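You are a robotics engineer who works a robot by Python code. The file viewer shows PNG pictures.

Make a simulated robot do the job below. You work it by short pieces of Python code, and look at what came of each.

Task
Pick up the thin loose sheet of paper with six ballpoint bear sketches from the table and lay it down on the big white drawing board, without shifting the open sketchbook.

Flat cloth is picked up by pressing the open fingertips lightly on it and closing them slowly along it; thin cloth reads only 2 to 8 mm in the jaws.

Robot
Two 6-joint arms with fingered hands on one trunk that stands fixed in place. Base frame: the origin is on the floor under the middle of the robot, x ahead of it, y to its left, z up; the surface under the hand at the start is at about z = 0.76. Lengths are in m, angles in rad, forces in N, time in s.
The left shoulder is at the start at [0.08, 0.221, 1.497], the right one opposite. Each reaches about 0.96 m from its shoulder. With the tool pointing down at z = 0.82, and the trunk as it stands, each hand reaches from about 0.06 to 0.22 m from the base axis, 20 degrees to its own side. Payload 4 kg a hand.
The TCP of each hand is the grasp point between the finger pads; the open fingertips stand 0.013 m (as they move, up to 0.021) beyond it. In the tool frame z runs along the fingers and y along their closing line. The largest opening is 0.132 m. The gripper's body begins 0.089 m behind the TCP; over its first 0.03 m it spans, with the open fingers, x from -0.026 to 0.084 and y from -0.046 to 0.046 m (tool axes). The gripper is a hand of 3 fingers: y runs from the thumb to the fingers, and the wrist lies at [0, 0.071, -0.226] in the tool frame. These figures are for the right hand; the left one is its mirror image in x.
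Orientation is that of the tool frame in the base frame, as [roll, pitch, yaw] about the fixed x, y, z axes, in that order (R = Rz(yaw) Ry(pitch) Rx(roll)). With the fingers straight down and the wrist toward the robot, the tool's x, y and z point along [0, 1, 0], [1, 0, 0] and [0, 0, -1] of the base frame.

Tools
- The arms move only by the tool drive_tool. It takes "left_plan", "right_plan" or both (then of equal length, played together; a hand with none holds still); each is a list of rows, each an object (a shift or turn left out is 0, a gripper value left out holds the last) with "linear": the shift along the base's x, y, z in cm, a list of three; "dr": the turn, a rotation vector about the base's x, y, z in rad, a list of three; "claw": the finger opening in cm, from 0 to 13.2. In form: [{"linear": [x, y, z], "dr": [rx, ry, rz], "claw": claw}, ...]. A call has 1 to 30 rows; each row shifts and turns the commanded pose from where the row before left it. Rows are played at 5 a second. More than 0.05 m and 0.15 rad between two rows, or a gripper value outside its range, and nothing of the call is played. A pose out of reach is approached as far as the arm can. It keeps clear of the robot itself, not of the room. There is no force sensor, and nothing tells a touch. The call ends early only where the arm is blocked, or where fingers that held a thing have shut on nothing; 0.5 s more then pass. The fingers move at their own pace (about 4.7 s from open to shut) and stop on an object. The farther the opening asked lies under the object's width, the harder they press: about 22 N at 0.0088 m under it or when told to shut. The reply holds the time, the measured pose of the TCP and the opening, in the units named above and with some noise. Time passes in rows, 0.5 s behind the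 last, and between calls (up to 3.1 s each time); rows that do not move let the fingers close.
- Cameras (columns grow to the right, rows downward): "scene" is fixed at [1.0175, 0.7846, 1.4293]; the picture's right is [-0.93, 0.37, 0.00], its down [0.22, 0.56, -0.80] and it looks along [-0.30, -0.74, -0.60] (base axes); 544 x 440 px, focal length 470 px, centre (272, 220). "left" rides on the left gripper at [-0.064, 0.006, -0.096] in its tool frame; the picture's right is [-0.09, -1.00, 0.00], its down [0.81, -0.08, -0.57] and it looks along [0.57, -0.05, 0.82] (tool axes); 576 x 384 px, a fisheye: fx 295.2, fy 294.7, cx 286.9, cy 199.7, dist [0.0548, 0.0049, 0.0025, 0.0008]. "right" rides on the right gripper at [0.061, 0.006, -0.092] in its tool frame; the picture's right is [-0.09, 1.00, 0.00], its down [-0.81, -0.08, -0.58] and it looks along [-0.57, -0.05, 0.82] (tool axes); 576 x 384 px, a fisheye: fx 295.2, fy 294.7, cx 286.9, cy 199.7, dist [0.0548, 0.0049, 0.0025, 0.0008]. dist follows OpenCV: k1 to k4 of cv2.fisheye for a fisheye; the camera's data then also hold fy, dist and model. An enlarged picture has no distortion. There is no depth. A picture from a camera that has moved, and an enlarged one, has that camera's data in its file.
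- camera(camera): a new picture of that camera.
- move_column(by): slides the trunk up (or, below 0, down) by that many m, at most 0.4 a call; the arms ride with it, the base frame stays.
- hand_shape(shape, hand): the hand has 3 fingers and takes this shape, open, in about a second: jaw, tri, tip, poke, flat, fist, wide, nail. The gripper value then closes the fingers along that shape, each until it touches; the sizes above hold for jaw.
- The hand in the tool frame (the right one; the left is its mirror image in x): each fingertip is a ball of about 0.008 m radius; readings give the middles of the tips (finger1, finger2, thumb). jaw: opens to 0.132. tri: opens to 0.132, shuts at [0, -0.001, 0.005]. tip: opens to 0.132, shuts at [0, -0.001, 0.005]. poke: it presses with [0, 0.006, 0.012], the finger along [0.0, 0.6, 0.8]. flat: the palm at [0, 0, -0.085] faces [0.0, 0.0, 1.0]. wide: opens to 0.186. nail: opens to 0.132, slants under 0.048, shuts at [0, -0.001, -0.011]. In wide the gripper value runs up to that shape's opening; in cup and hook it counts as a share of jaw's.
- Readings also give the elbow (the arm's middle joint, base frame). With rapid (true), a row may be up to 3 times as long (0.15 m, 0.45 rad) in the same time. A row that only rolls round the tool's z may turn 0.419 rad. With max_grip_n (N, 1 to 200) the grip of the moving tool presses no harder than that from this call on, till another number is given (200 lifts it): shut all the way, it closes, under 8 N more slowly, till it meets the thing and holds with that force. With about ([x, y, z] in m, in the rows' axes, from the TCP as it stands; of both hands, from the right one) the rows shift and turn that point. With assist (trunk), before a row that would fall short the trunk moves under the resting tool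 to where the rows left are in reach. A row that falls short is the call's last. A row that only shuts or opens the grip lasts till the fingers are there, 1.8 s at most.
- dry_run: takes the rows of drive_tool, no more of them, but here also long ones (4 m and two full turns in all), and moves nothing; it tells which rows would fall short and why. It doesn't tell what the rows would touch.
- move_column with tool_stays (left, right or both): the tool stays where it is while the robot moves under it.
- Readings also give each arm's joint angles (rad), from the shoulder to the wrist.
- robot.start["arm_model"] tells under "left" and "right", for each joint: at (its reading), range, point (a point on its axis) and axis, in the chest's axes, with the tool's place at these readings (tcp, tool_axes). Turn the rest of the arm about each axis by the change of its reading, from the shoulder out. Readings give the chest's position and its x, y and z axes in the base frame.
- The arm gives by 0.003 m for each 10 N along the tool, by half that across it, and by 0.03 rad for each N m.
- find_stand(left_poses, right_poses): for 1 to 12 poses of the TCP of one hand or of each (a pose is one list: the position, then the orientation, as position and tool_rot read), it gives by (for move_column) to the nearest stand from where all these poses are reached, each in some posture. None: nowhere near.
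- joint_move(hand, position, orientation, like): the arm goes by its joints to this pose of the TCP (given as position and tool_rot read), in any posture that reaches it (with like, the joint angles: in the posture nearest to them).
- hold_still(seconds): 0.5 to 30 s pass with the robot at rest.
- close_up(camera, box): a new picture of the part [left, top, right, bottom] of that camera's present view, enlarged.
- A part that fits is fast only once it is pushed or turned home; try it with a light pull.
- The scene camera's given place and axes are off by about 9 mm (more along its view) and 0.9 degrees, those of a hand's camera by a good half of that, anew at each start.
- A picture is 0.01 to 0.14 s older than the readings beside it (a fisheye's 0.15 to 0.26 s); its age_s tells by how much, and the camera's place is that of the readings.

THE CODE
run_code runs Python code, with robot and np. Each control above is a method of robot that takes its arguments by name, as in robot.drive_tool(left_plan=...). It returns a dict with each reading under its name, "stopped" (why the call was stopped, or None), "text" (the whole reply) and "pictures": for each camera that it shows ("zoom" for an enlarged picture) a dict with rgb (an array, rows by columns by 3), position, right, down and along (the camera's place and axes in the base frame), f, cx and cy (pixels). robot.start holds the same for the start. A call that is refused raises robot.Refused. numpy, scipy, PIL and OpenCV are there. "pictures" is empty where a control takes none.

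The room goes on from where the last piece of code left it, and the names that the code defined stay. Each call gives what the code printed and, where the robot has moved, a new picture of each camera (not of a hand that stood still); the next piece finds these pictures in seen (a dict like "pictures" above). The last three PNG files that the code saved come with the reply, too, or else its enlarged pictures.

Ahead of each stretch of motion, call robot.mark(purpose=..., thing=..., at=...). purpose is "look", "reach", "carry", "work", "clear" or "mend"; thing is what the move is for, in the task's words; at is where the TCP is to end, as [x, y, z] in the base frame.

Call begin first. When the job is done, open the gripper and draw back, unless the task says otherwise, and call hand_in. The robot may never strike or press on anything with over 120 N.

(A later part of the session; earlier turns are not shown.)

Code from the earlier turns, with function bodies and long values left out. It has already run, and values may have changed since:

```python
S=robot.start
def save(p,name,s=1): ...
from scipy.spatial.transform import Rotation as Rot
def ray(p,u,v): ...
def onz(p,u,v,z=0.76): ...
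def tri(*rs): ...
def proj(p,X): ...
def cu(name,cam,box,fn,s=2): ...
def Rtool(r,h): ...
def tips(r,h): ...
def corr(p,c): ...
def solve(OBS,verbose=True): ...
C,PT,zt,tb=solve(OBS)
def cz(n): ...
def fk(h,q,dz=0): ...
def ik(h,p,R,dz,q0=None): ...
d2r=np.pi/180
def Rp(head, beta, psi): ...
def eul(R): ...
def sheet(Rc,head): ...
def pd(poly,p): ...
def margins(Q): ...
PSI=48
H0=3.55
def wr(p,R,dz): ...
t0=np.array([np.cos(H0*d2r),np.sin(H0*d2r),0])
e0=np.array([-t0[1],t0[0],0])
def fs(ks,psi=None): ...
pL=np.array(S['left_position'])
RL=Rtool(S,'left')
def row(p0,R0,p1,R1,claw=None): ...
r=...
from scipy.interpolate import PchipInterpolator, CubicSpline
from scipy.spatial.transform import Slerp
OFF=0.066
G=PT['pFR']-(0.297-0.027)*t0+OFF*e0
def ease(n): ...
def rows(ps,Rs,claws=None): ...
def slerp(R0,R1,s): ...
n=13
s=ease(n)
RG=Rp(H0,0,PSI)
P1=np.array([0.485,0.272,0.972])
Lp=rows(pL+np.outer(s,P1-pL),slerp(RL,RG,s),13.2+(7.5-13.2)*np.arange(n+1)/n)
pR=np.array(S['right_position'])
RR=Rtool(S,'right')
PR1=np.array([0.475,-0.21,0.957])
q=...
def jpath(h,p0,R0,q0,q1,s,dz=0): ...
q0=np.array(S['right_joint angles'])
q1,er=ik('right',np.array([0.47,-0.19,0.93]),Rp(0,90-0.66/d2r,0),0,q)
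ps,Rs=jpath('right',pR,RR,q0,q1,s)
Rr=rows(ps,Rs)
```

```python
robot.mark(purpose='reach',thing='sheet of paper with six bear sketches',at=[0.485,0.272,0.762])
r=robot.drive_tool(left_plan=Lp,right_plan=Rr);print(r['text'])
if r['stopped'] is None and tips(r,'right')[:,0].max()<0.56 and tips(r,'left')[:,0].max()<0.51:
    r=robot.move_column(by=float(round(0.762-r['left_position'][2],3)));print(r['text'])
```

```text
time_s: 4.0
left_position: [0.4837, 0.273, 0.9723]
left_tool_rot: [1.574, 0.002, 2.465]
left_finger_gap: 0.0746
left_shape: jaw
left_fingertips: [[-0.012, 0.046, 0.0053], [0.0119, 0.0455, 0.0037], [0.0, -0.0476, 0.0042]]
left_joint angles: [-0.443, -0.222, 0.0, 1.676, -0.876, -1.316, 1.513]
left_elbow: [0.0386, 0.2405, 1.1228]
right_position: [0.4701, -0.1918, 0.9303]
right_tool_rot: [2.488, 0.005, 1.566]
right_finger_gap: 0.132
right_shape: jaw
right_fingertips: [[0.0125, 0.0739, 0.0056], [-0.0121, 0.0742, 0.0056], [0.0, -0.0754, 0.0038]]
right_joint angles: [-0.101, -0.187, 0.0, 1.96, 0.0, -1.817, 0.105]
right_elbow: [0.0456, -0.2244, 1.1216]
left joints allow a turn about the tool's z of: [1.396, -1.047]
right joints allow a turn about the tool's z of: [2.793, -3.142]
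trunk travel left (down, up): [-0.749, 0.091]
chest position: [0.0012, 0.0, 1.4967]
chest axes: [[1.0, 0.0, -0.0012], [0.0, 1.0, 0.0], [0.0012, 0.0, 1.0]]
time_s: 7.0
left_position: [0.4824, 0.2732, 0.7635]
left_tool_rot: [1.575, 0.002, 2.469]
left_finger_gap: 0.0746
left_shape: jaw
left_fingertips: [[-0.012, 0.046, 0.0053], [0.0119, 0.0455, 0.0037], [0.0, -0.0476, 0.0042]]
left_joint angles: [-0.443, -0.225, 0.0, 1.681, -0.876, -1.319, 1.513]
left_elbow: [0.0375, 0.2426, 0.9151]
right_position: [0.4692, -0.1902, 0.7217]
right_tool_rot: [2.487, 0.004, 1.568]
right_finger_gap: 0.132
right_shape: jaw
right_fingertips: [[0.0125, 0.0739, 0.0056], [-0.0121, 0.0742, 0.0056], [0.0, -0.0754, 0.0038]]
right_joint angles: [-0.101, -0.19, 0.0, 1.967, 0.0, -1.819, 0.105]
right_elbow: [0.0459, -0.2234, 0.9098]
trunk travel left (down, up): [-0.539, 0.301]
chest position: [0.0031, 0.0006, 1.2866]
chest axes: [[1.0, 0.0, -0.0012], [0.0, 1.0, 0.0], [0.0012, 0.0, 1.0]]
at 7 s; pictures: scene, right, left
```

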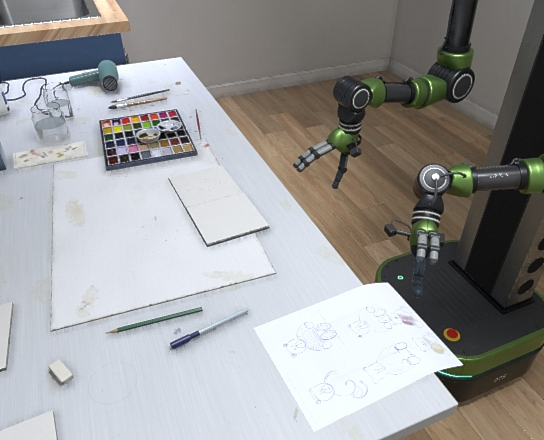

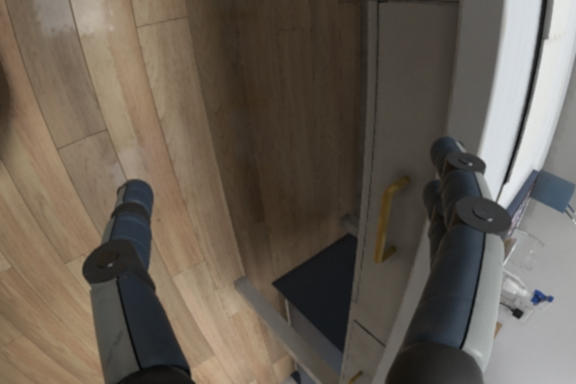

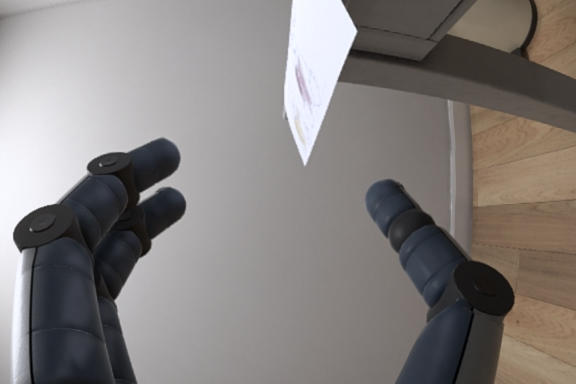

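```python
def cs(p,cam): return corr(p,C[cam])
pl=cs(seen['left'],'left')
print(proj(pl,np.array([PT['pNR'],[0.5315,0.4583,0.7414],[0.599,0.519,0.7607]])))
print(tri(ray(pl,357,31),ray(cz('z1'),192,66)),tri(ray(pl,305,166),ray(cz('s5'),353,109.5)))
cu('l4','left',[230,0,430,200],'a.png')
cu('s6','scene',[360,170,480,320],'b.png')
```

```text
[[355.355   35.4079]
 [298.6246 165.9328]
 [282.3829 121.7053]]
(array([0.5397, 0.245 , 0.7412]), [0.001, 0.001]) (array([0.5299, 0.4558, 0.736 ]), [0.0018, 0.0018])
l4 {'position': array([0.4729, 0.1582, 0.771 ]), 'right': array([ 0.0712, -0.0605, -0.9956]), 'down': array([-0.9955,  0.0582, -0.0747]), 'along': array([ 0.0625,  0.9965, -0.0561]), 'f': 683.6, 'cx': 158.4, 'cy': 575.2, 'age_s': 0.219, 'rgb': (576, 576, 3), 'cam': 'left'}
s6 {'position': array([1.0175, 0.7846, 1.4293]), 'right': array([-0.928 ,  0.3725,  0.    ]), 'down': array([ 0.2246,  0.5595, -0.7979]), 'along': array([-0.2972, -0.7404, -0.6029]), 'f': 1378.4, 'cx': -162.1, 'cy': 146.7, 'age_s': 0.075, 'rgb': (440, 544, 3), 'cam': 'scene'}
at 7 s; pictures: a.png, b.png
```

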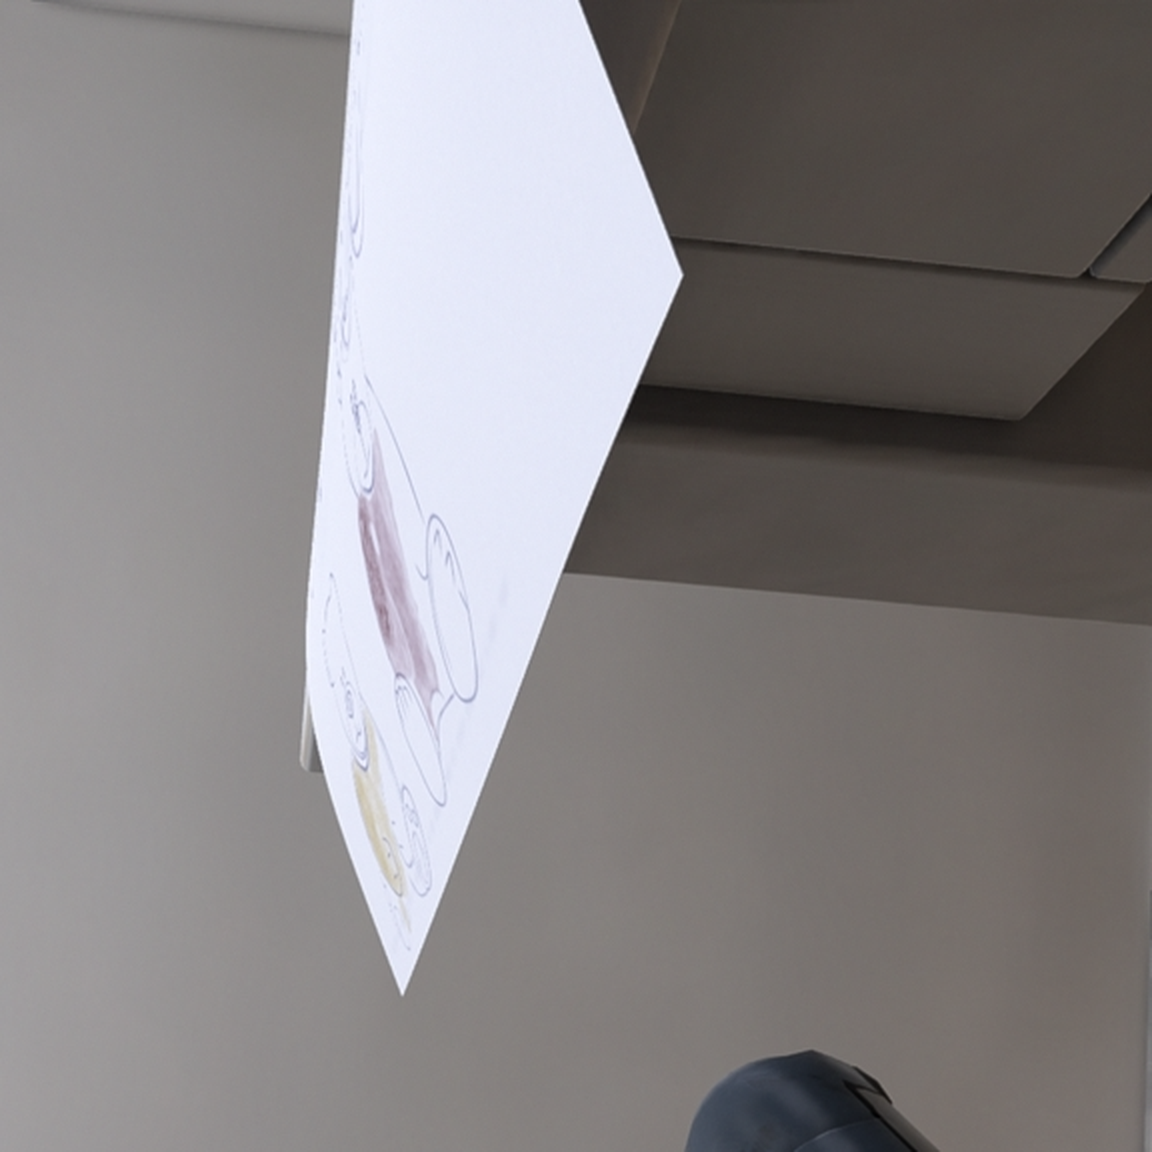

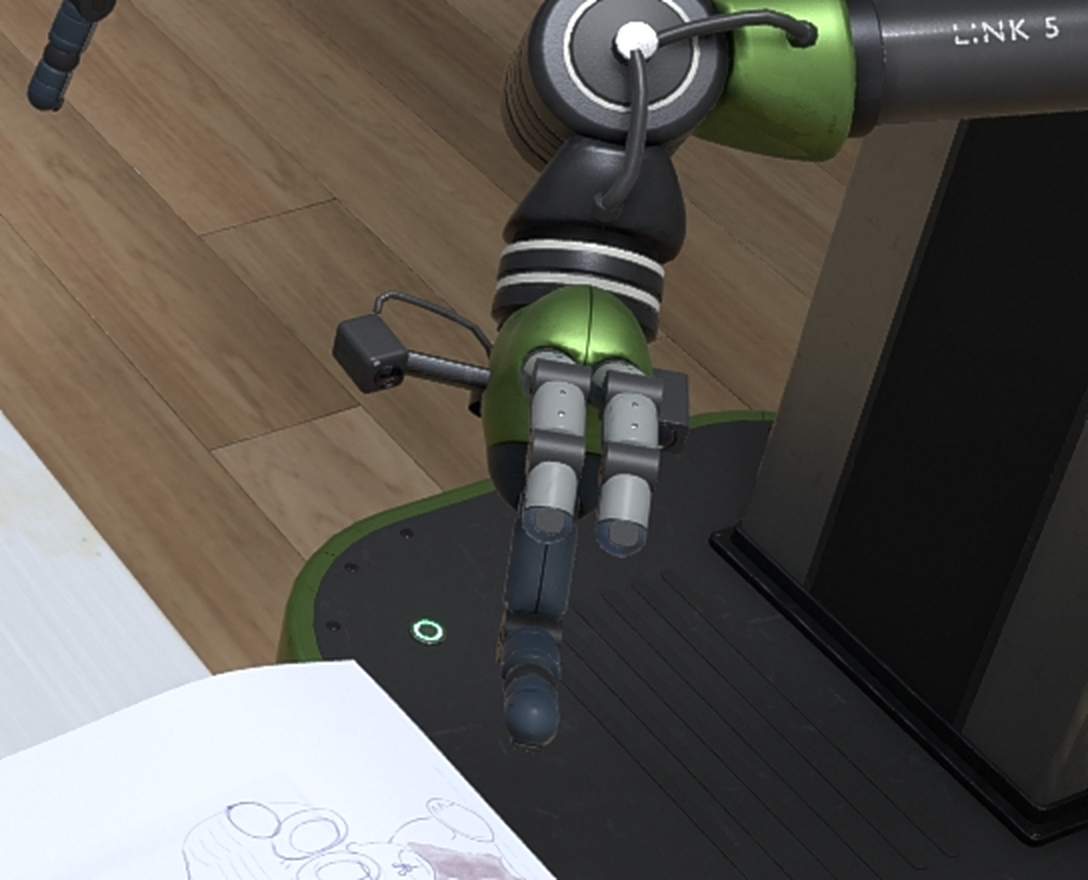

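```python
def cur(r): return np.array(r['left_position']),Rtool(r,'left')
p,R=cur(r);G=np.array([0.5605,0.3125,0.763])
n=6;s=ease(n)
Lp=rows(p+np.outer(s,G-p),slerp(R,RG,s),[7.5,7.5,7.5,7.5,7.5,7.0,6.0])+[{'claw':2.0},{'claw':0},{'claw':0}]
print(robot.dry_run(left_plan=Lp)['text'])
robot.mark(purpose='reach',thing='sheet of paper with six bear sketches',at=G.tolist())
r=robot.drive_tool(left_plan=Lp,max_grip_n=8);print(r['text'])
cu('l5','left',[160,20,440,300],'a.png')
cu('s7','scene',[245,220,490,440],'b.png')
```

```text
6 rows; max 1.88 0.001
every row is in reach
left fingertips at the last pose, as now bent (base frame): [[0.574, 0.308, 0.807], [0.555, 0.323, 0.807], [0.564, 0.315, 0.715]]
time_s: 11.5
left_position: [0.5605, 0.3107, 0.7615]
left_tool_rot: [1.565, -0.001, 2.469]
left_finger_gap: 0.0
left_shape: jaw
left_fingertips: [[-0.0127, 0.0055, 0.006], [0.0119, 0.0057, 0.0056], [0.0003, -0.0066, 0.0053]]
left_joint angles: [-0.25, -0.063, 0.0, 1.517, -0.867, -1.173, 1.388]
left_elbow: [0.096, 0.2155, 0.9097]
right_position: [0.4705, -0.1908, 0.7208]
right_tool_rot: [2.489, 0.005, 1.568]
right_finger_gap: 0.132
right_shape: jaw
right_fingertips: [[0.0125, 0.0739, 0.0056], [-0.0121, 0.0742, 0.0056], [0.0, -0.0754, 0.0038]]
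right_joint angles: [-0.099, -0.188, 0.0, 1.963, 0.0, -1.817, 0.105]
right_elbow: [0.0459, -0.2234, 0.9098]
left joints allow a turn about the tool's z of: [4.712, -1.047]
trunk travel left (down, up): [-0.539, 0.301]
chest position: [0.0034, 0.0006, 1.2866]
chest axes: [[1.0, 0.0, -0.0015], [0.0, 1.0, 0.0], [0.0015, 0.0, 1.0]]
l5 {'position': array([0.5504, 0.1973, 0.7668]), 'right': array([ 0.0741, -0.0537, -0.9958]), 'down': array([-0.9954,  0.0559, -0.0771]), 'along': array([ 0.0598,  0.997 , -0.0494]), 'f': 504.6, 'cx': 256.8, 'cy': 379.1, 'age_s': 0.244, 'rgb': (576, 576, 3), 'cam': 'left'}
s7 {'position': array([1.0175, 0.7846, 1.4293]), 'right': array([-0.928 ,  0.3725,  0.    ]), 'down': array([ 0.2246,  0.5595, -0.7979]), 'along': array([-0.2972, -0.7404, -0.6029]), 'f': 939.9, 'cx': 81.0, 'cy': 0.0, 'age_s': 0.078, 'rgb': (440, 544, 3), 'cam': 'scene'}
at 12 s; pictures: scene, left, a.png, b.png
```

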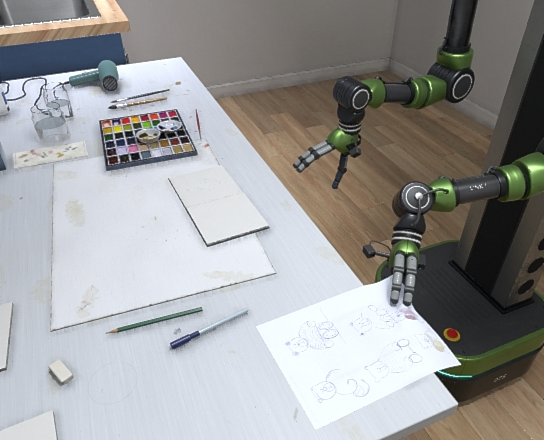

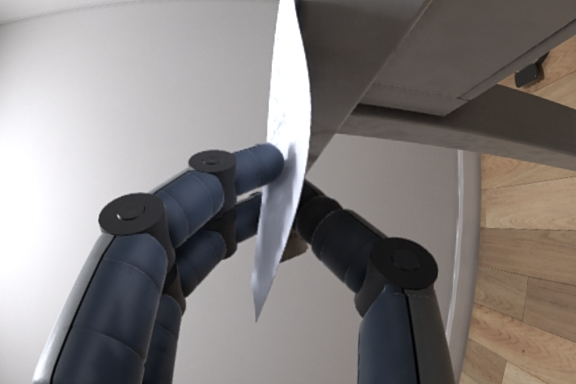

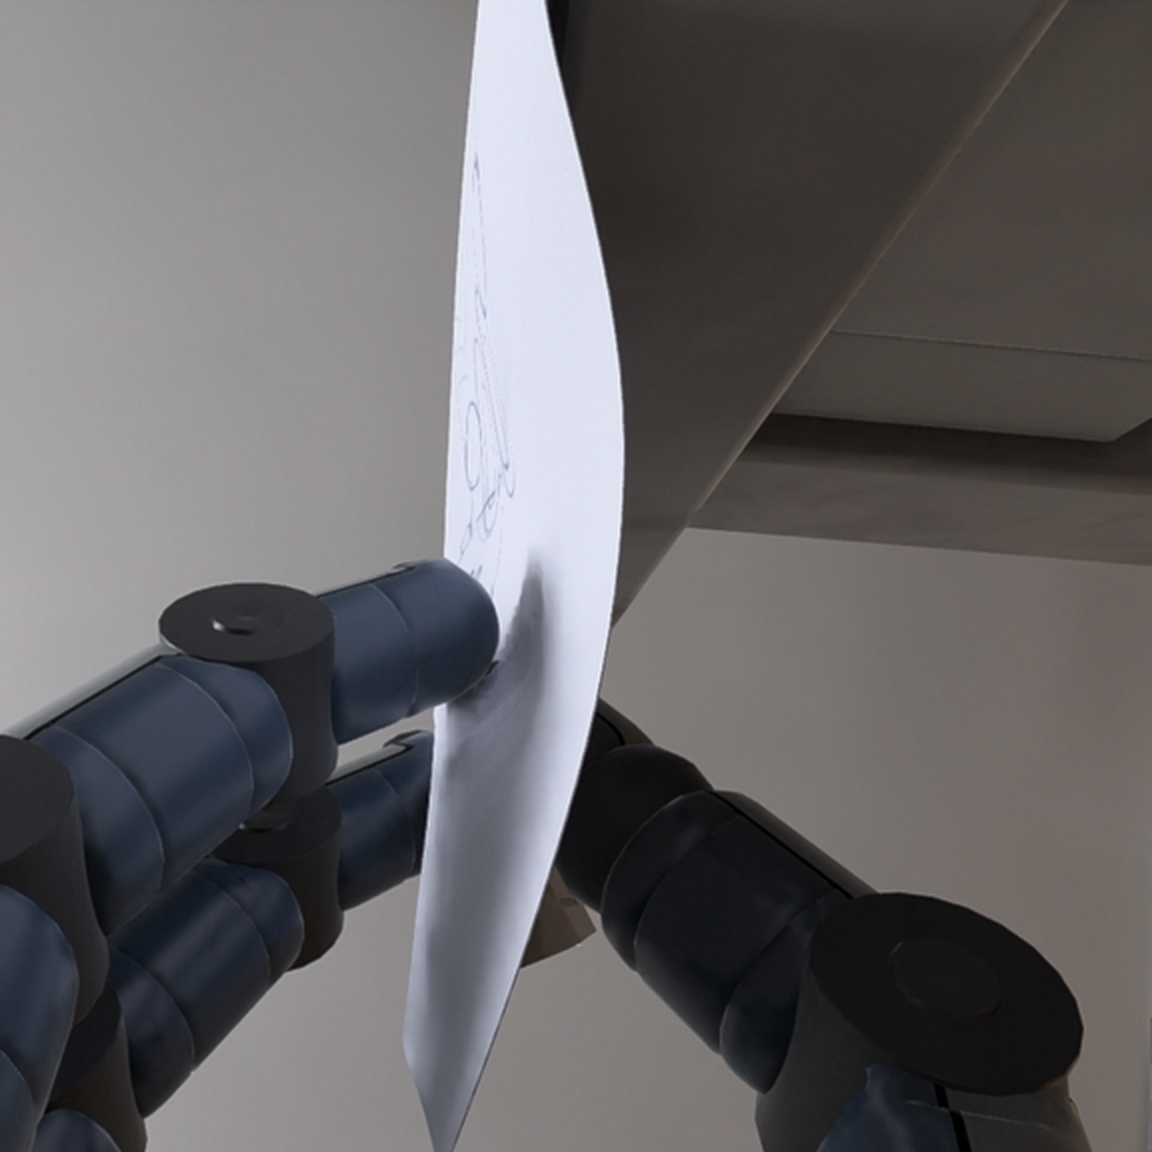

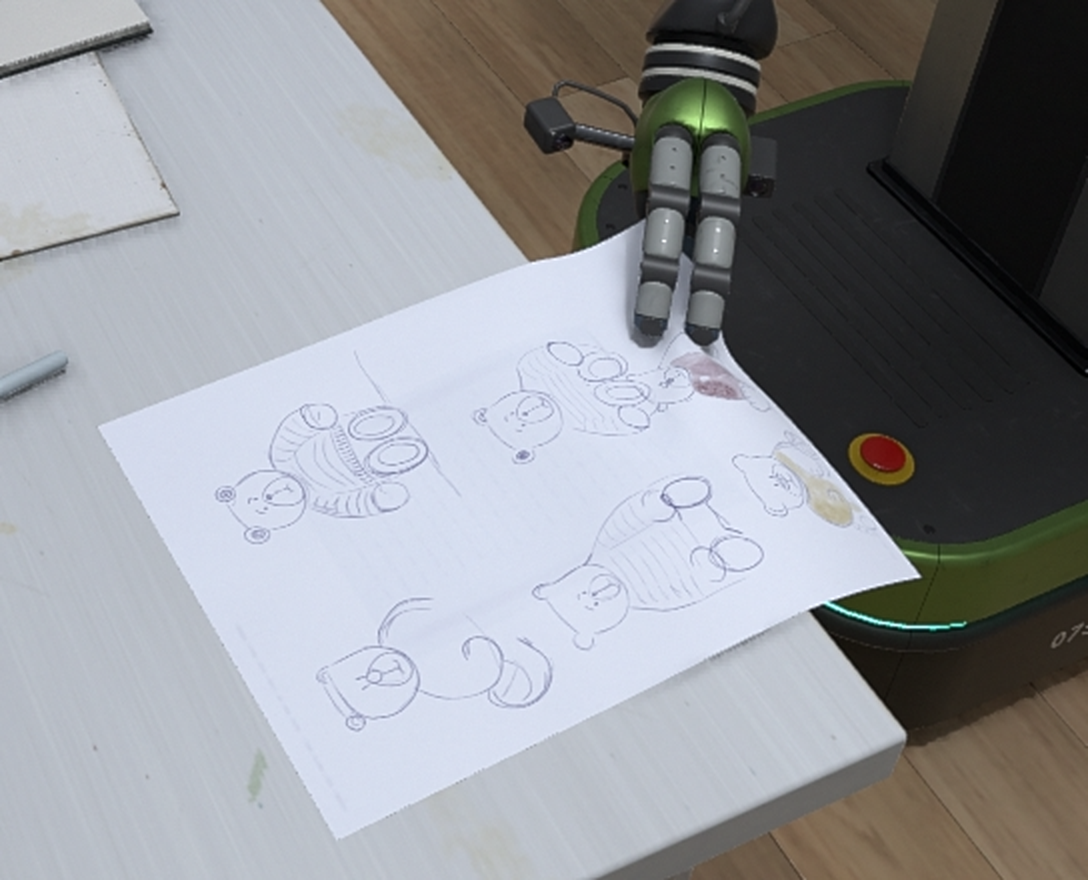

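```python
print(onz(cz('s7'),99/2,427/2,zt),onz(cz('s7'),339/2,839/2,zt))
def path(r,keys,n,s=None):
    # keys: (pos, R); spline through the keys by arc length
    p,R=cur(r);P=np.array([p]+[k[0] for k in keys],float);RR_=[R]+[k[1] for k in keys]
    d=np.r_[0,np.cumsum([max(np.linalg.norm(P[i+1]-P[i]),.25*Rot.from_matrix(RR_[i+1]@RR_[i].T).magnitude()) for i in range(len(P)-1)])];d/=d[-1]
    s=np.clip(ease(n) if s is None else s,0,1)
    return CubicSpline(d,P,bc_type='natural')(s),Slerp(d,Rot.from_matrix(RR_))(s).as_matrix()
ps,Rs=path(r,[([0.575,0.312,0.82],Rp(H0,8,PSI)),([0.64,0.312,0.92],Rp(H0,18,PSI))],10)
Lp=rows(ps,Rs);d=robot.dry_run(left_plan=Lp);print(d['text'])
if 'every row' in d['text']:
    robot.mark(purpose='carry',thing='sheet of paper with six bear sketches',at=ps[-1].tolist())
    r=robot.drive_tool(left_plan=Lp);print(r['text'])
    cu('s8','scene',[220,150,490,440],'b.png')
```

```text
[0.8276 0.263  0.7607] [0.8159 0.4722 0.7607]
10 rows; max 2.34 0.047
every row is in reach
left fingertips at the last pose, as now bent (base frame): [[0.655, 0.31, 0.921], [0.637, 0.325, 0.927], [0.642, 0.317, 0.915]]
time_s: 16.0
left_position: [0.6402, 0.3129, 0.9214]
left_tool_rot: [1.785, -0.237, 2.447]
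left_finger_gap: 0.0
left_shape: jaw
left_fingertips: [[-0.0117, 0.0033, 0.0059], [0.0119, 0.0057, 0.0056], [0.0, -0.005, 0.0046]]
left_joint angles: [-0.182, 0.244, 0.0, 1.744, -0.689, -1.756, 0.766]
left_elbow: [0.2064, 0.1983, 0.9326]
right_position: [0.4705, -0.1908, 0.7208]
right_tool_rot: [2.489, 0.005, 1.568]
right_finger_gap: 0.132
right_shape: jaw
right_fingertips: [[0.0125, 0.0739, 0.0056], [-0.0121, 0.0742, 0.0056], [0.0, -0.0754, 0.0038]]
right_joint angles: [-0.101, -0.19, 0.0, 1.965, 0.0, -1.817, 0.105]
right_elbow: [0.0459, -0.2234, 0.9098]
left joints allow a turn about the tool's z of: [4.014, -1.92]
trunk travel left (down, up): [-0.539, 0.301]
chest position: [0.0034, 0.0001, 1.2853]
chest axes: [[1.0, 0.0, -0.002], [0.0, 1.0, 0.0001], [0.002, -0.0001, 1.0]]
s8 {'position': array([1.0175, 0.7846, 1.4293]), 'right': array([-0.928 ,  0.3725,  0.    ]), 'down': array([ 0.2246,  0.5595, -0.7979]), 'along': array([-0.2972, -0.7404, -0.6029]), 'f': 713.0, 'cx': 146.1, 'cy': 106.2, 'age_s': 0.101, 'rgb': (440, 544, 3), 'cam': 'scene'}
at 16 s; pictures: scene, left, b.png
```

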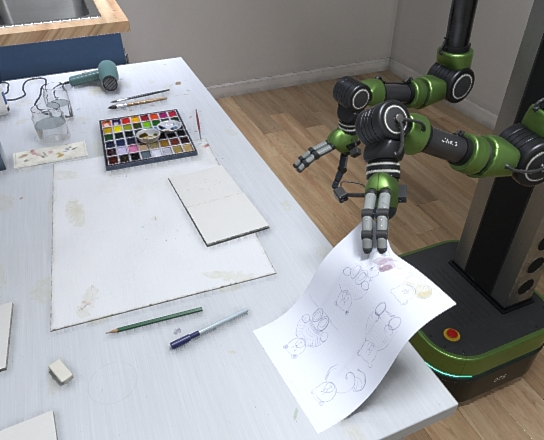

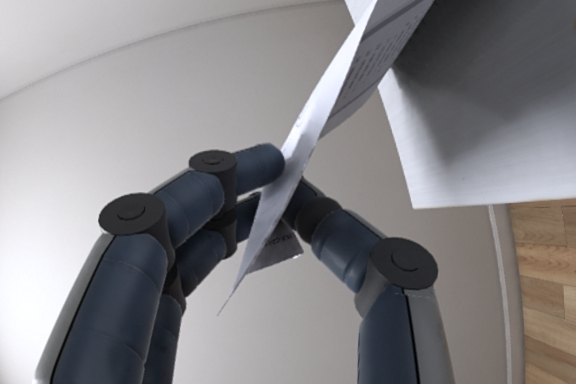

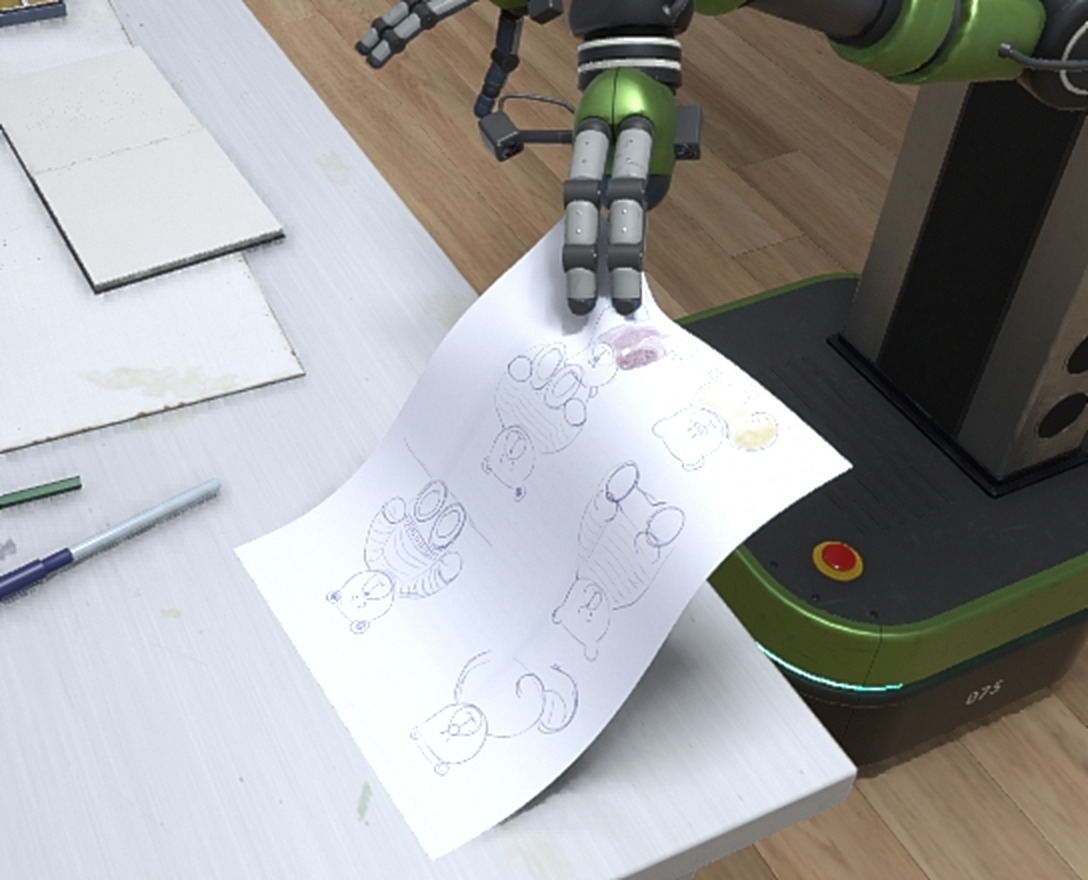

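```python
ps,Rs=path(r,[([0.69,0.308,1.025],Rp(H0-3,12,PSI)),([0.75,0.265,1.095],Rp(-14,7,PSI)),([0.855,0.085,1.11],Rp(-50,5,PSI)),([0.915,-0.10,1.10],Rp(-80,5,PSI))],26)
q=r['left_joint angles']
for p,R in list(zip(ps,Rs))[::3]:
    q,er=ik('left',p,R,-.21,q);print(p,q.round(2),round(er,3),round(wr(p,R,-.21),3))
print(wr(ps[-1],Rs[-1],-.21),wr(ps[-1],Rs[-1],-.48))
Lp=rows(ps,Rs);d=robot.dry_run(left_plan=Lp);print(d['text'])
if 'every row' in d['text']:
    robot.mark(purpose='carry',thing='sheet of paper with six bear sketches',at=ps[-1].tolist())
    r=robot.drive_tool(left_plan=Lp);print(r['text'])
    cu('s9','scene',[0,0,340,340],'b.png')
```

```text
[0.6402 0.3129 0.9214] [-0.18  0.25  0.    1.74 -0.69 -1.75  0.77] 0.0 0.522
[0.6559 0.3142 0.9584] [-0.17  0.3   0.    1.77 -0.69 -1.77  0.71] 0.0 0.514
[0.6847 0.31   1.0162] [-0.17  0.39  0.    1.78 -0.69 -1.78  0.65] 0.0 0.51
[0.7316 0.282  1.0786] [-0.16  0.49  0.    1.8  -0.61 -1.73  0.51] 0.0 0.506
[0.7856 0.2205 1.1135] [-0.18  0.59  0.    1.74 -0.46 -1.63  0.36] 0.0 0.522
[0.8329 0.1359 1.1149] [-0.22  0.66  0.    1.6  -0.29 -1.49  0.21] 0.0 0.554
[0.8685 0.0495 1.107 ] [-0.25  0.74  0.    1.41 -0.13 -1.34  0.06] 0.0 0.595
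[ 0.8928 -0.0239  1.1028] [-0.28  0.84  0.    1.2  -0.   -1.22 -0.09] 0.0 0.635
[ 0.9087 -0.0779  1.1007] [-0.3   0.95  0.    0.97  0.11 -1.12 -0.23] 0.0 0.669
0.6848666230040158 0.6973332022224629
26 rows; max 3.3 0.095
every row is in reach
left fingertips at the last pose, as now bent (base frame): [[0.914, -0.114, 1.102], [0.927, -0.094, 1.105], [0.92, -0.102, 1.094]]
time_s: 21.9
left_position: [0.916, -0.1009, 1.0991]
left_tool_rot: [1.633, -0.062, 1.011]
left_finger_gap: 0.0
left_shape: jaw
left_fingertips: [[-0.0122, 0.0025, 0.0055], [0.0116, 0.005, 0.0077], [-0.0001, -0.0051, 0.0048]]
left_joint angles: [-0.312, 1.011, 0.0, 0.866, 0.155, -1.075, -0.29]
left_elbow: [0.4026, 0.1161, 1.12]
right_position: [0.4705, -0.1912, 0.7207]
right_tool_rot: [2.489, 0.005, 1.568]
right_finger_gap: 0.132
right_shape: jaw
right_fingertips: [[0.0125, 0.0739, 0.0056], [-0.0121, 0.0742, 0.0056], [0.0, -0.0754, 0.0038]]
right_joint angles: [-0.101, -0.192, 0.0, 1.967, 0.0, -1.817, 0.105]
right_elbow: [0.0464, -0.2241, 0.9109]
left joints allow a turn about the tool's z of: [2.443, -3.142]
trunk travel left (down, up): [-0.539, 0.301]
chest position: [0.004, -0.0011, 1.2855]
chest axes: [[1.0, 0.0, -0.0028], [0.0, 1.0, 0.0007], [0.0028, -0.0007, 1.0]]
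s9 {'position': array([1.0175, 0.7846, 1.4293]), 'right': array([-0.928 ,  0.3725,  0.    ]), 'down': array([ 0.2246,  0.5595, -0.7979]), 'along': array([-0.2972, -0.7404, -0.6029]), 'f': 608.1, 'cx': 352.0, 'cy': 284.7, 'age_s': 0.09, 'rgb': (440, 544, 3), 'cam': 'scene'}
at 22 s; pictures: scene, left, b.png
```

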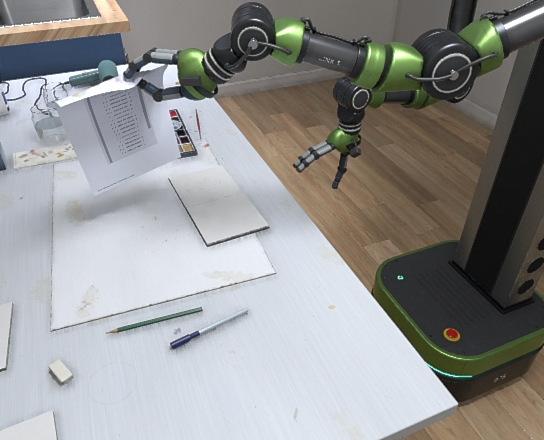

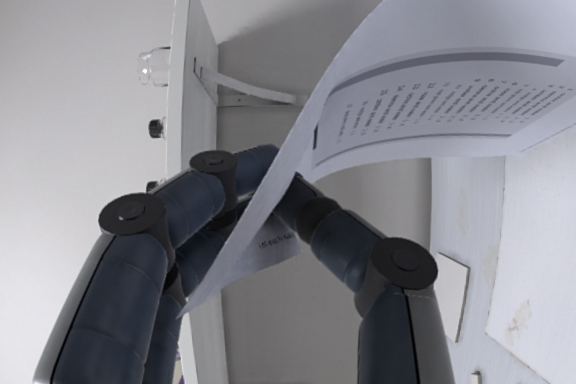

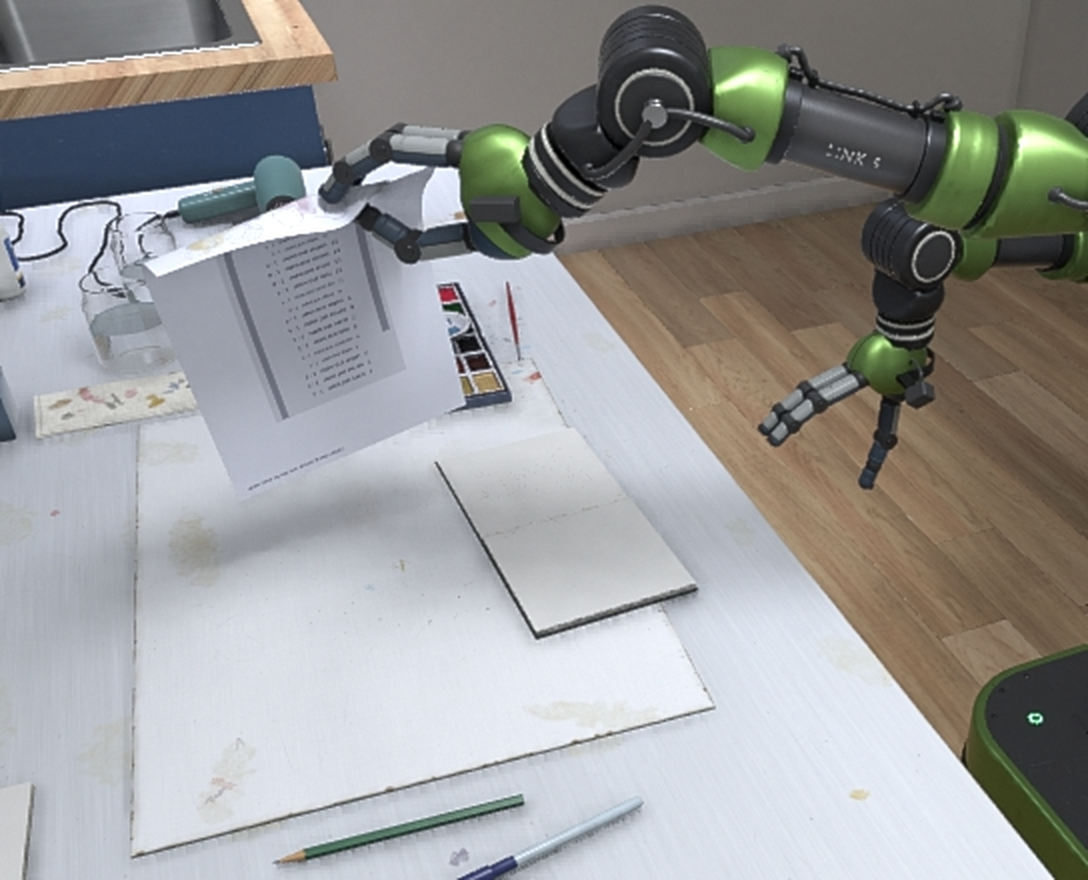

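```python
cu('l6','left',[470,0,576,200],'a.png')
cu('s10','scene',[40,40,200,205],'b.png')
for nm,(u,v) in {'FL':(240,498),'FR':(466,406),'L':(157,277),'R':(434,168)}.items():
    o,d=ray(cz('s9'),u/2,v/2);print(nm,[o+d*(y-o[1])/d[1] for y in ((-.14,-.17,-.2) if len(nm)==2 else (-.05,-.08))])
print(tri(ray(cz('s9'),217,84),ray(cs(seen['left'],'left'),177,318)),tri(ray(cz('s9'),157/2,277/2),ray(cs(seen['left'],'left'),299,253)))
```

```text
l6 {'position': array([ 0.8005, -0.1037,  1.1085]), 'right': array([-0.0684,  0.006 , -0.9977]), 'down': array([-0.0548,  0.9985,  0.0098]), 'along': array([ 0.9961,  0.0554, -0.0681]), 'f': 511.4, 'cx': -305.7, 'cy': 575.1, 'age_s': 0.236, 'rgb': (576, 576, 3), 'cam': 'left'}
s10 {'position': array([1.0175, 0.7846, 1.4293]), 'right': array([-0.928 ,  0.3725,  0.    ]), 'down': array([ 0.2246,  0.5595, -0.7979]), 'along': array([-0.2972, -0.7404, -0.6029]), 'f': 1253.1, 'cx': 677.3, 'cy': 480.0, 'age_s': 0.092, 'rgb': (440, 544, 3), 'cam': 'scene'}
FL [array([ 1.0428, -0.14  ,  0.851 ]), array([ 1.0439, -0.17  ,  0.8325]), array([ 1.045 , -0.2   ,  0.8139])]
FR [array([ 0.8479, -0.14  ,  0.8938]), array([ 0.8426, -0.17  ,  0.8766]), array([ 0.8372, -0.2   ,  0.8595])]
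L [array([ 1.0514, -0.05  ,  1.0837]), array([ 1.053 , -0.08  ,  1.0716])]
R [array([ 0.863, -0.05 ,  1.129]), array([ 0.8576, -0.08  ,  1.1186])]
(array([ 0.858 , -0.077 ,  1.1212]), [0.0015, 0.0015]) (array([ 1.0508, -0.048 ,  1.0809]), [0.0034, 0.0034])
at 22 s; pictures: a.png, b.png
```

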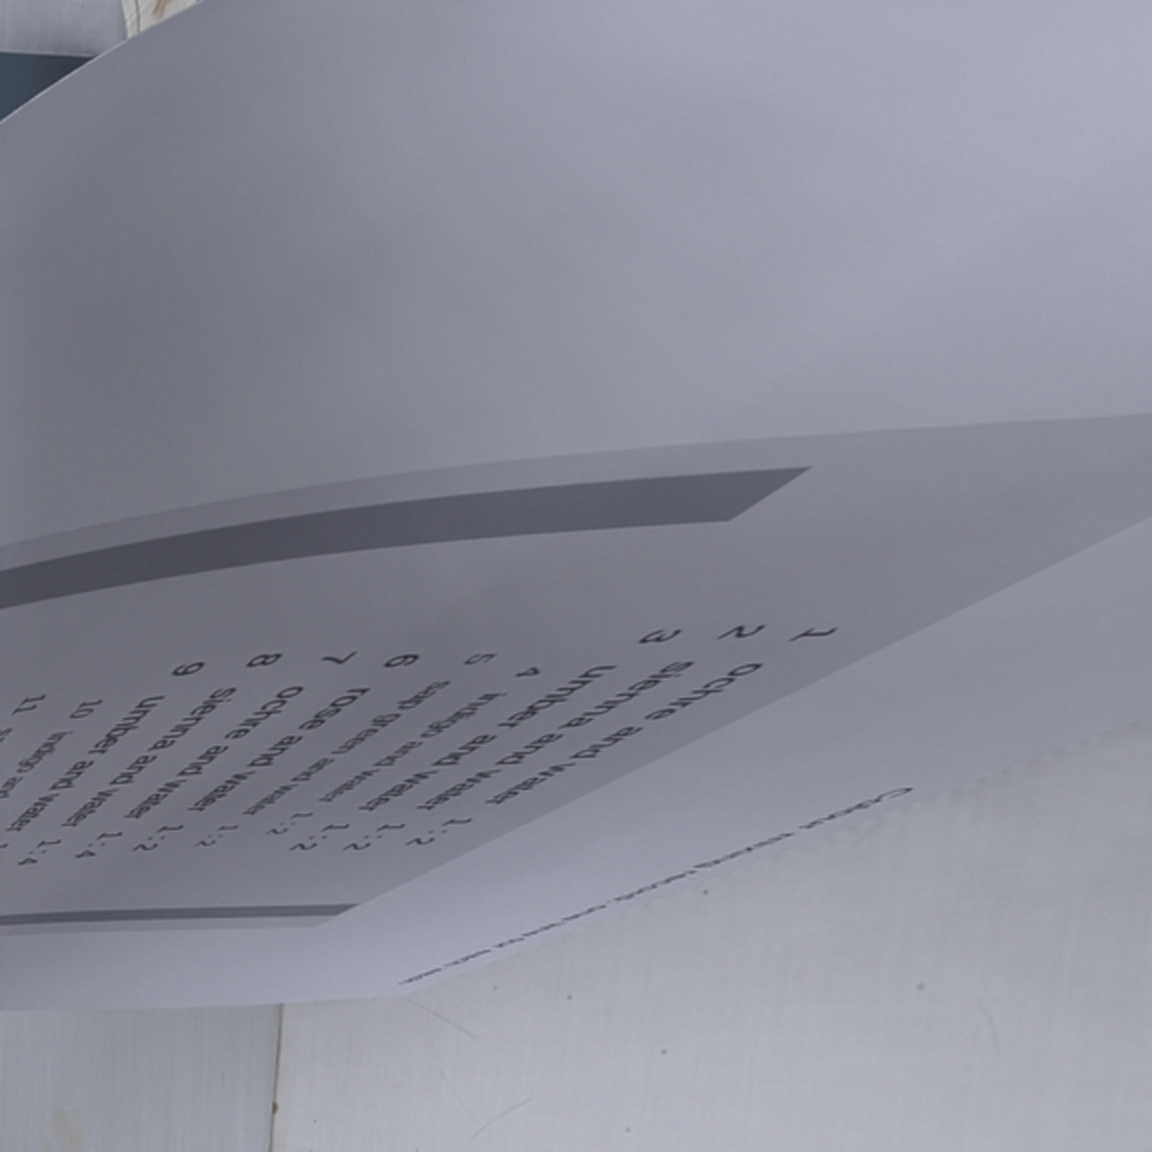

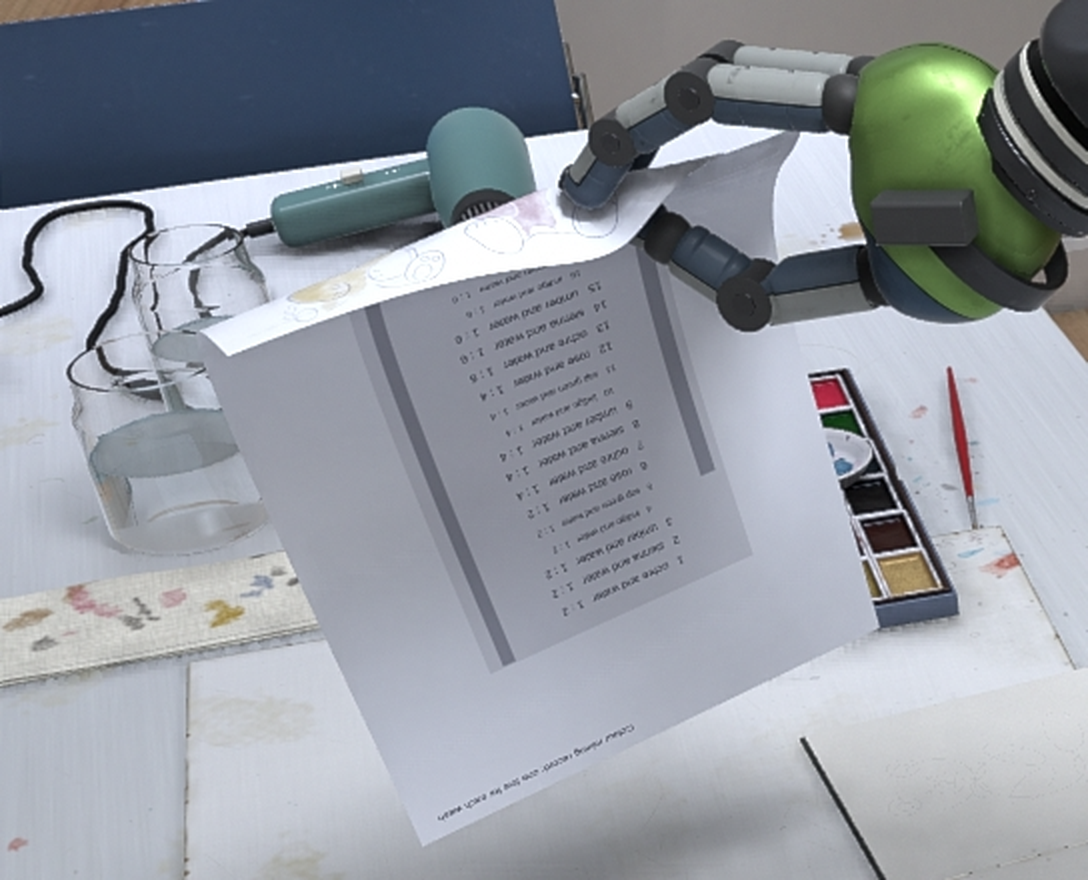

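```python
FLh=tri(ray(cz('s10'),423/2,847/2),ray(cz('l6'),395/2,996/2));print(FLh)
print(tri(ray(cz('s10'),715/2,470/2),ray(cz('l6'),813/2,466/2)),tri(ray(cz('s10'),515/2,661/2),ray(cz('l6'),358/2,905/2)))
o,d=ray(cz('s10'),879/2,627/2)
for y in (-.16,-.18,-.2,-.22): X=o+d*(y-o[1])/d[1];print(X,np.linalg.norm(X-FLh[0]))
for p,hd,b in [([0.93,-0.10,1.04],-80,8),([0.94,-0.05,0.985],-82,15),([0.945,0.01,0.91],-85,20),([0.95,0.045,0.85],-87,22),([0.952,0.058,0.81],-87,24)]:
    print([round(float(wr(p,Rp(hd,b,PSI),dz)),3) for dz in (-.42,-.45,-.48,-.51)])
```

```text
(array([ 1.0373, -0.128 ,  0.841 ]), [0.0005, 0.0005])
(array([ 0.8936, -0.1639,  0.9609]), [0.0006, 0.0006]) (array([ 0.9856, -0.1402,  0.9075]), [0.0004, 0.0004])
[ 0.8383 -0.16    0.8792] 0.2051677023989981
[ 0.8346 -0.18    0.8677] 0.2109556505465844
[ 0.831  -0.2     0.8562] 0.21909429975189013
[ 0.8273 -0.22    0.8447] 0.2293335195003103
[0.696, 0.699, 0.703, 0.708]
[0.697, 0.698, 0.7, 0.704]
[0.698, 0.696, 0.696, 0.697]
[0.708, 0.704, 0.701, 0.7]
[0.715, 0.71, 0.706, 0.703]
at 22 s; pictures: none, as the robot has not moved
```

```python
robot.mark(purpose='carry',thing='sheet of paper with six bear sketches',at=[0.952,0.07,0.81])
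r=robot.move_column(by=-0.26,tool_stays='left');print(r['text'])
dz=r['chest position'][2]-1.4966
K=[([0.918,-0.135,1.055],Rp(-80,5,PSI)),([0.924,-0.128,1.018],Rp(-81,8,PSI)),([0.938,-0.08,0.98],Rp(-82,14,PSI)),([0.95,-0.015,0.922],Rp(-85,19,PSI)),([0.953,0.04,0.862],Rp(-86,22,PSI))]
ps,Rs=path(r,K,18)
for p,R in zip(ps,Rs): print(p,round(wr(p,R,dz),3))
Lp=rows(ps,Rs);d=robot.dry_run(left_plan=Lp);print(d['text'])
```

```text
time_s: 26.8
left_position: [0.9159, -0.1021, 1.1012]
left_tool_rot: [1.633, -0.062, 1.011]
left_finger_gap: 0.0
left_shape: jaw
left_fingertips: [[-0.0122, 0.0025, 0.0055], [0.0116, 0.005, 0.0077], [-0.0001, -0.0051, 0.0048]]
left_joint angles: [-0.314, 1.44, 0.0, 0.761, 0.14, -1.396, -0.239]
left_elbow: [0.4383, 0.1058, 1.0153]
right_position: [0.4696, -0.1908, 0.4622]
right_tool_rot: [2.487, 0.003, 1.569]
right_finger_gap: 0.132
right_shape: jaw
right_fingertips: [[0.0125, 0.0739, 0.0056], [-0.0121, 0.0742, 0.0056], [0.0, -0.0754, 0.0038]]
right_joint angles: [-0.101, -0.192, 0.0, 1.969, 0.0, -1.817, 0.105]
right_elbow: [0.0451, -0.2223, 0.6518]
trunk travel left (down, up): [-0.279, 0.561]
chest position: [0.0032, -0.0004, 1.0279]
chest axes: [[1.0, 0.0, -0.0029], [0.0, 1.0, 0.0006], [0.0029, -0.0006, 1.0]]
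[ 0.9159 -0.1021  1.1012] 0.697
[ 0.9159 -0.1085  1.0951] 0.698
[ 0.9161 -0.1172  1.0862] 0.698
[ 0.9165 -0.1267  1.0744] 0.699
[ 0.9176 -0.134   1.0592] 0.7
[ 0.9199 -0.1354  1.0399] 0.701
[ 0.9237 -0.1288  1.0194] 0.702
[ 0.9286 -0.1147  1.0027] 0.703
[ 0.934  -0.0956  0.9895] 0.703
[ 0.9392 -0.0751  0.9768] 0.704
[ 0.9434 -0.0562  0.9623] 0.704
[ 0.9467 -0.0389  0.9466] 0.704
[ 0.949  -0.0231  0.9306] 0.704
[ 0.9506 -0.0085  0.915 ] 0.704
[0.9516 0.0048 0.9007] 0.704
[0.9522 0.0166 0.8878] 0.703
[0.9526 0.0266 0.8768] 0.703
[0.9528 0.0345 0.8681] 0.703
[0.953 0.04  0.862] 0.703
18 rows; max 2.46 0.04
every row is in reach
left fingertips at the last pose, as now bent (base frame): [[0.949, 0.029, 0.859], [0.966, 0.045, 0.867], [0.956, 0.041, 0.855]]
at 27 s; pictures: scene, right
```

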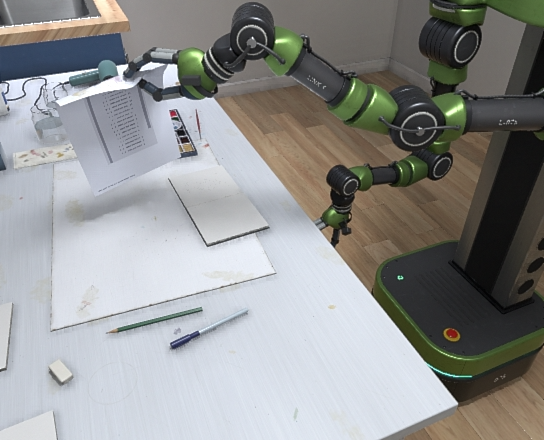

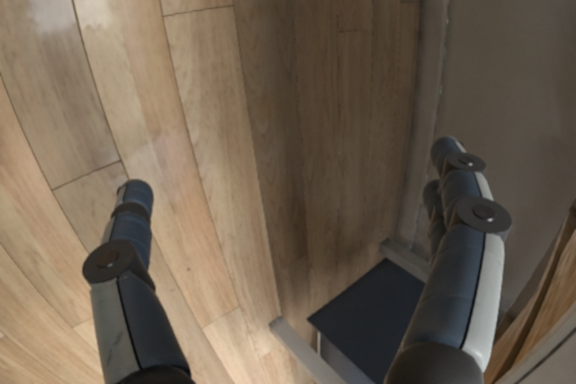

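```python
K[-1]=([0.9516,0.005,0.90],Rp(-85.5,20,PSI))
ps,Rs=path(r,K,17)
Lp=rows(ps,Rs)
r=robot.drive_tool(left_plan=Lp);print(r['text'])
cu('s11','scene',[30,90,290,340],'b.png')
```

```text
17 rows; max 2.2 0.036
time_s: 30.8
left_position: [0.9515, 0.0055, 0.8977]
left_tool_rot: [1.806, -0.256, 0.887]
left_finger_gap: 0.0
left_shape: jaw
left_fingertips: [[-0.0122, 0.0025, 0.0055], [0.0116, 0.005, 0.0077], [-0.0001, -0.0051, 0.0048]]
left_joint angles: [-0.157, 1.229, 0.0, 0.688, 0.129, -1.244, -0.609]
left_elbow: [0.4409, 0.1631, 0.9369]
right_position: [0.469, -0.1918, 0.4617]
right_tool_rot: [2.489, 0.005, 1.567]
right_finger_gap: 0.132
right_shape: jaw
right_fingertips: [[0.0125, 0.0739, 0.0056], [-0.0121, 0.0742, 0.0056], [0.0, -0.0754, 0.0038]]
right_joint angles: [-0.101, -0.192, 0.0, 1.967, 0.0, -1.817, 0.105]
right_elbow: [0.0451, -0.2223, 0.6518]
left joints allow a turn about the tool's z of: [2.094, -0.524]
trunk travel left (down, up): [-0.279, 0.561]
chest position: [0.0033, -0.0001, 1.0279]
chest axes: [[1.0, 0.0, -0.0029], [0.0, 1.0, 0.0003], [0.0029, -0.0003, 1.0]]
s11 {'position': array([1.0175, 0.7846, 1.4293]), 'right': array([-0.928 ,  0.3725,  0.    ]), 'down': array([ 0.2246,  0.5595, -0.7979]), 'along': array([-0.2972, -0.7404, -0.6029]), 'f': 827.1, 'cx': 469.1, 'cy': 228.8, 'age_s': 0.096, 'rgb': (440, 544, 3), 'cam': 'scene'}
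at 31 s; pictures: scene, left, b.png
```

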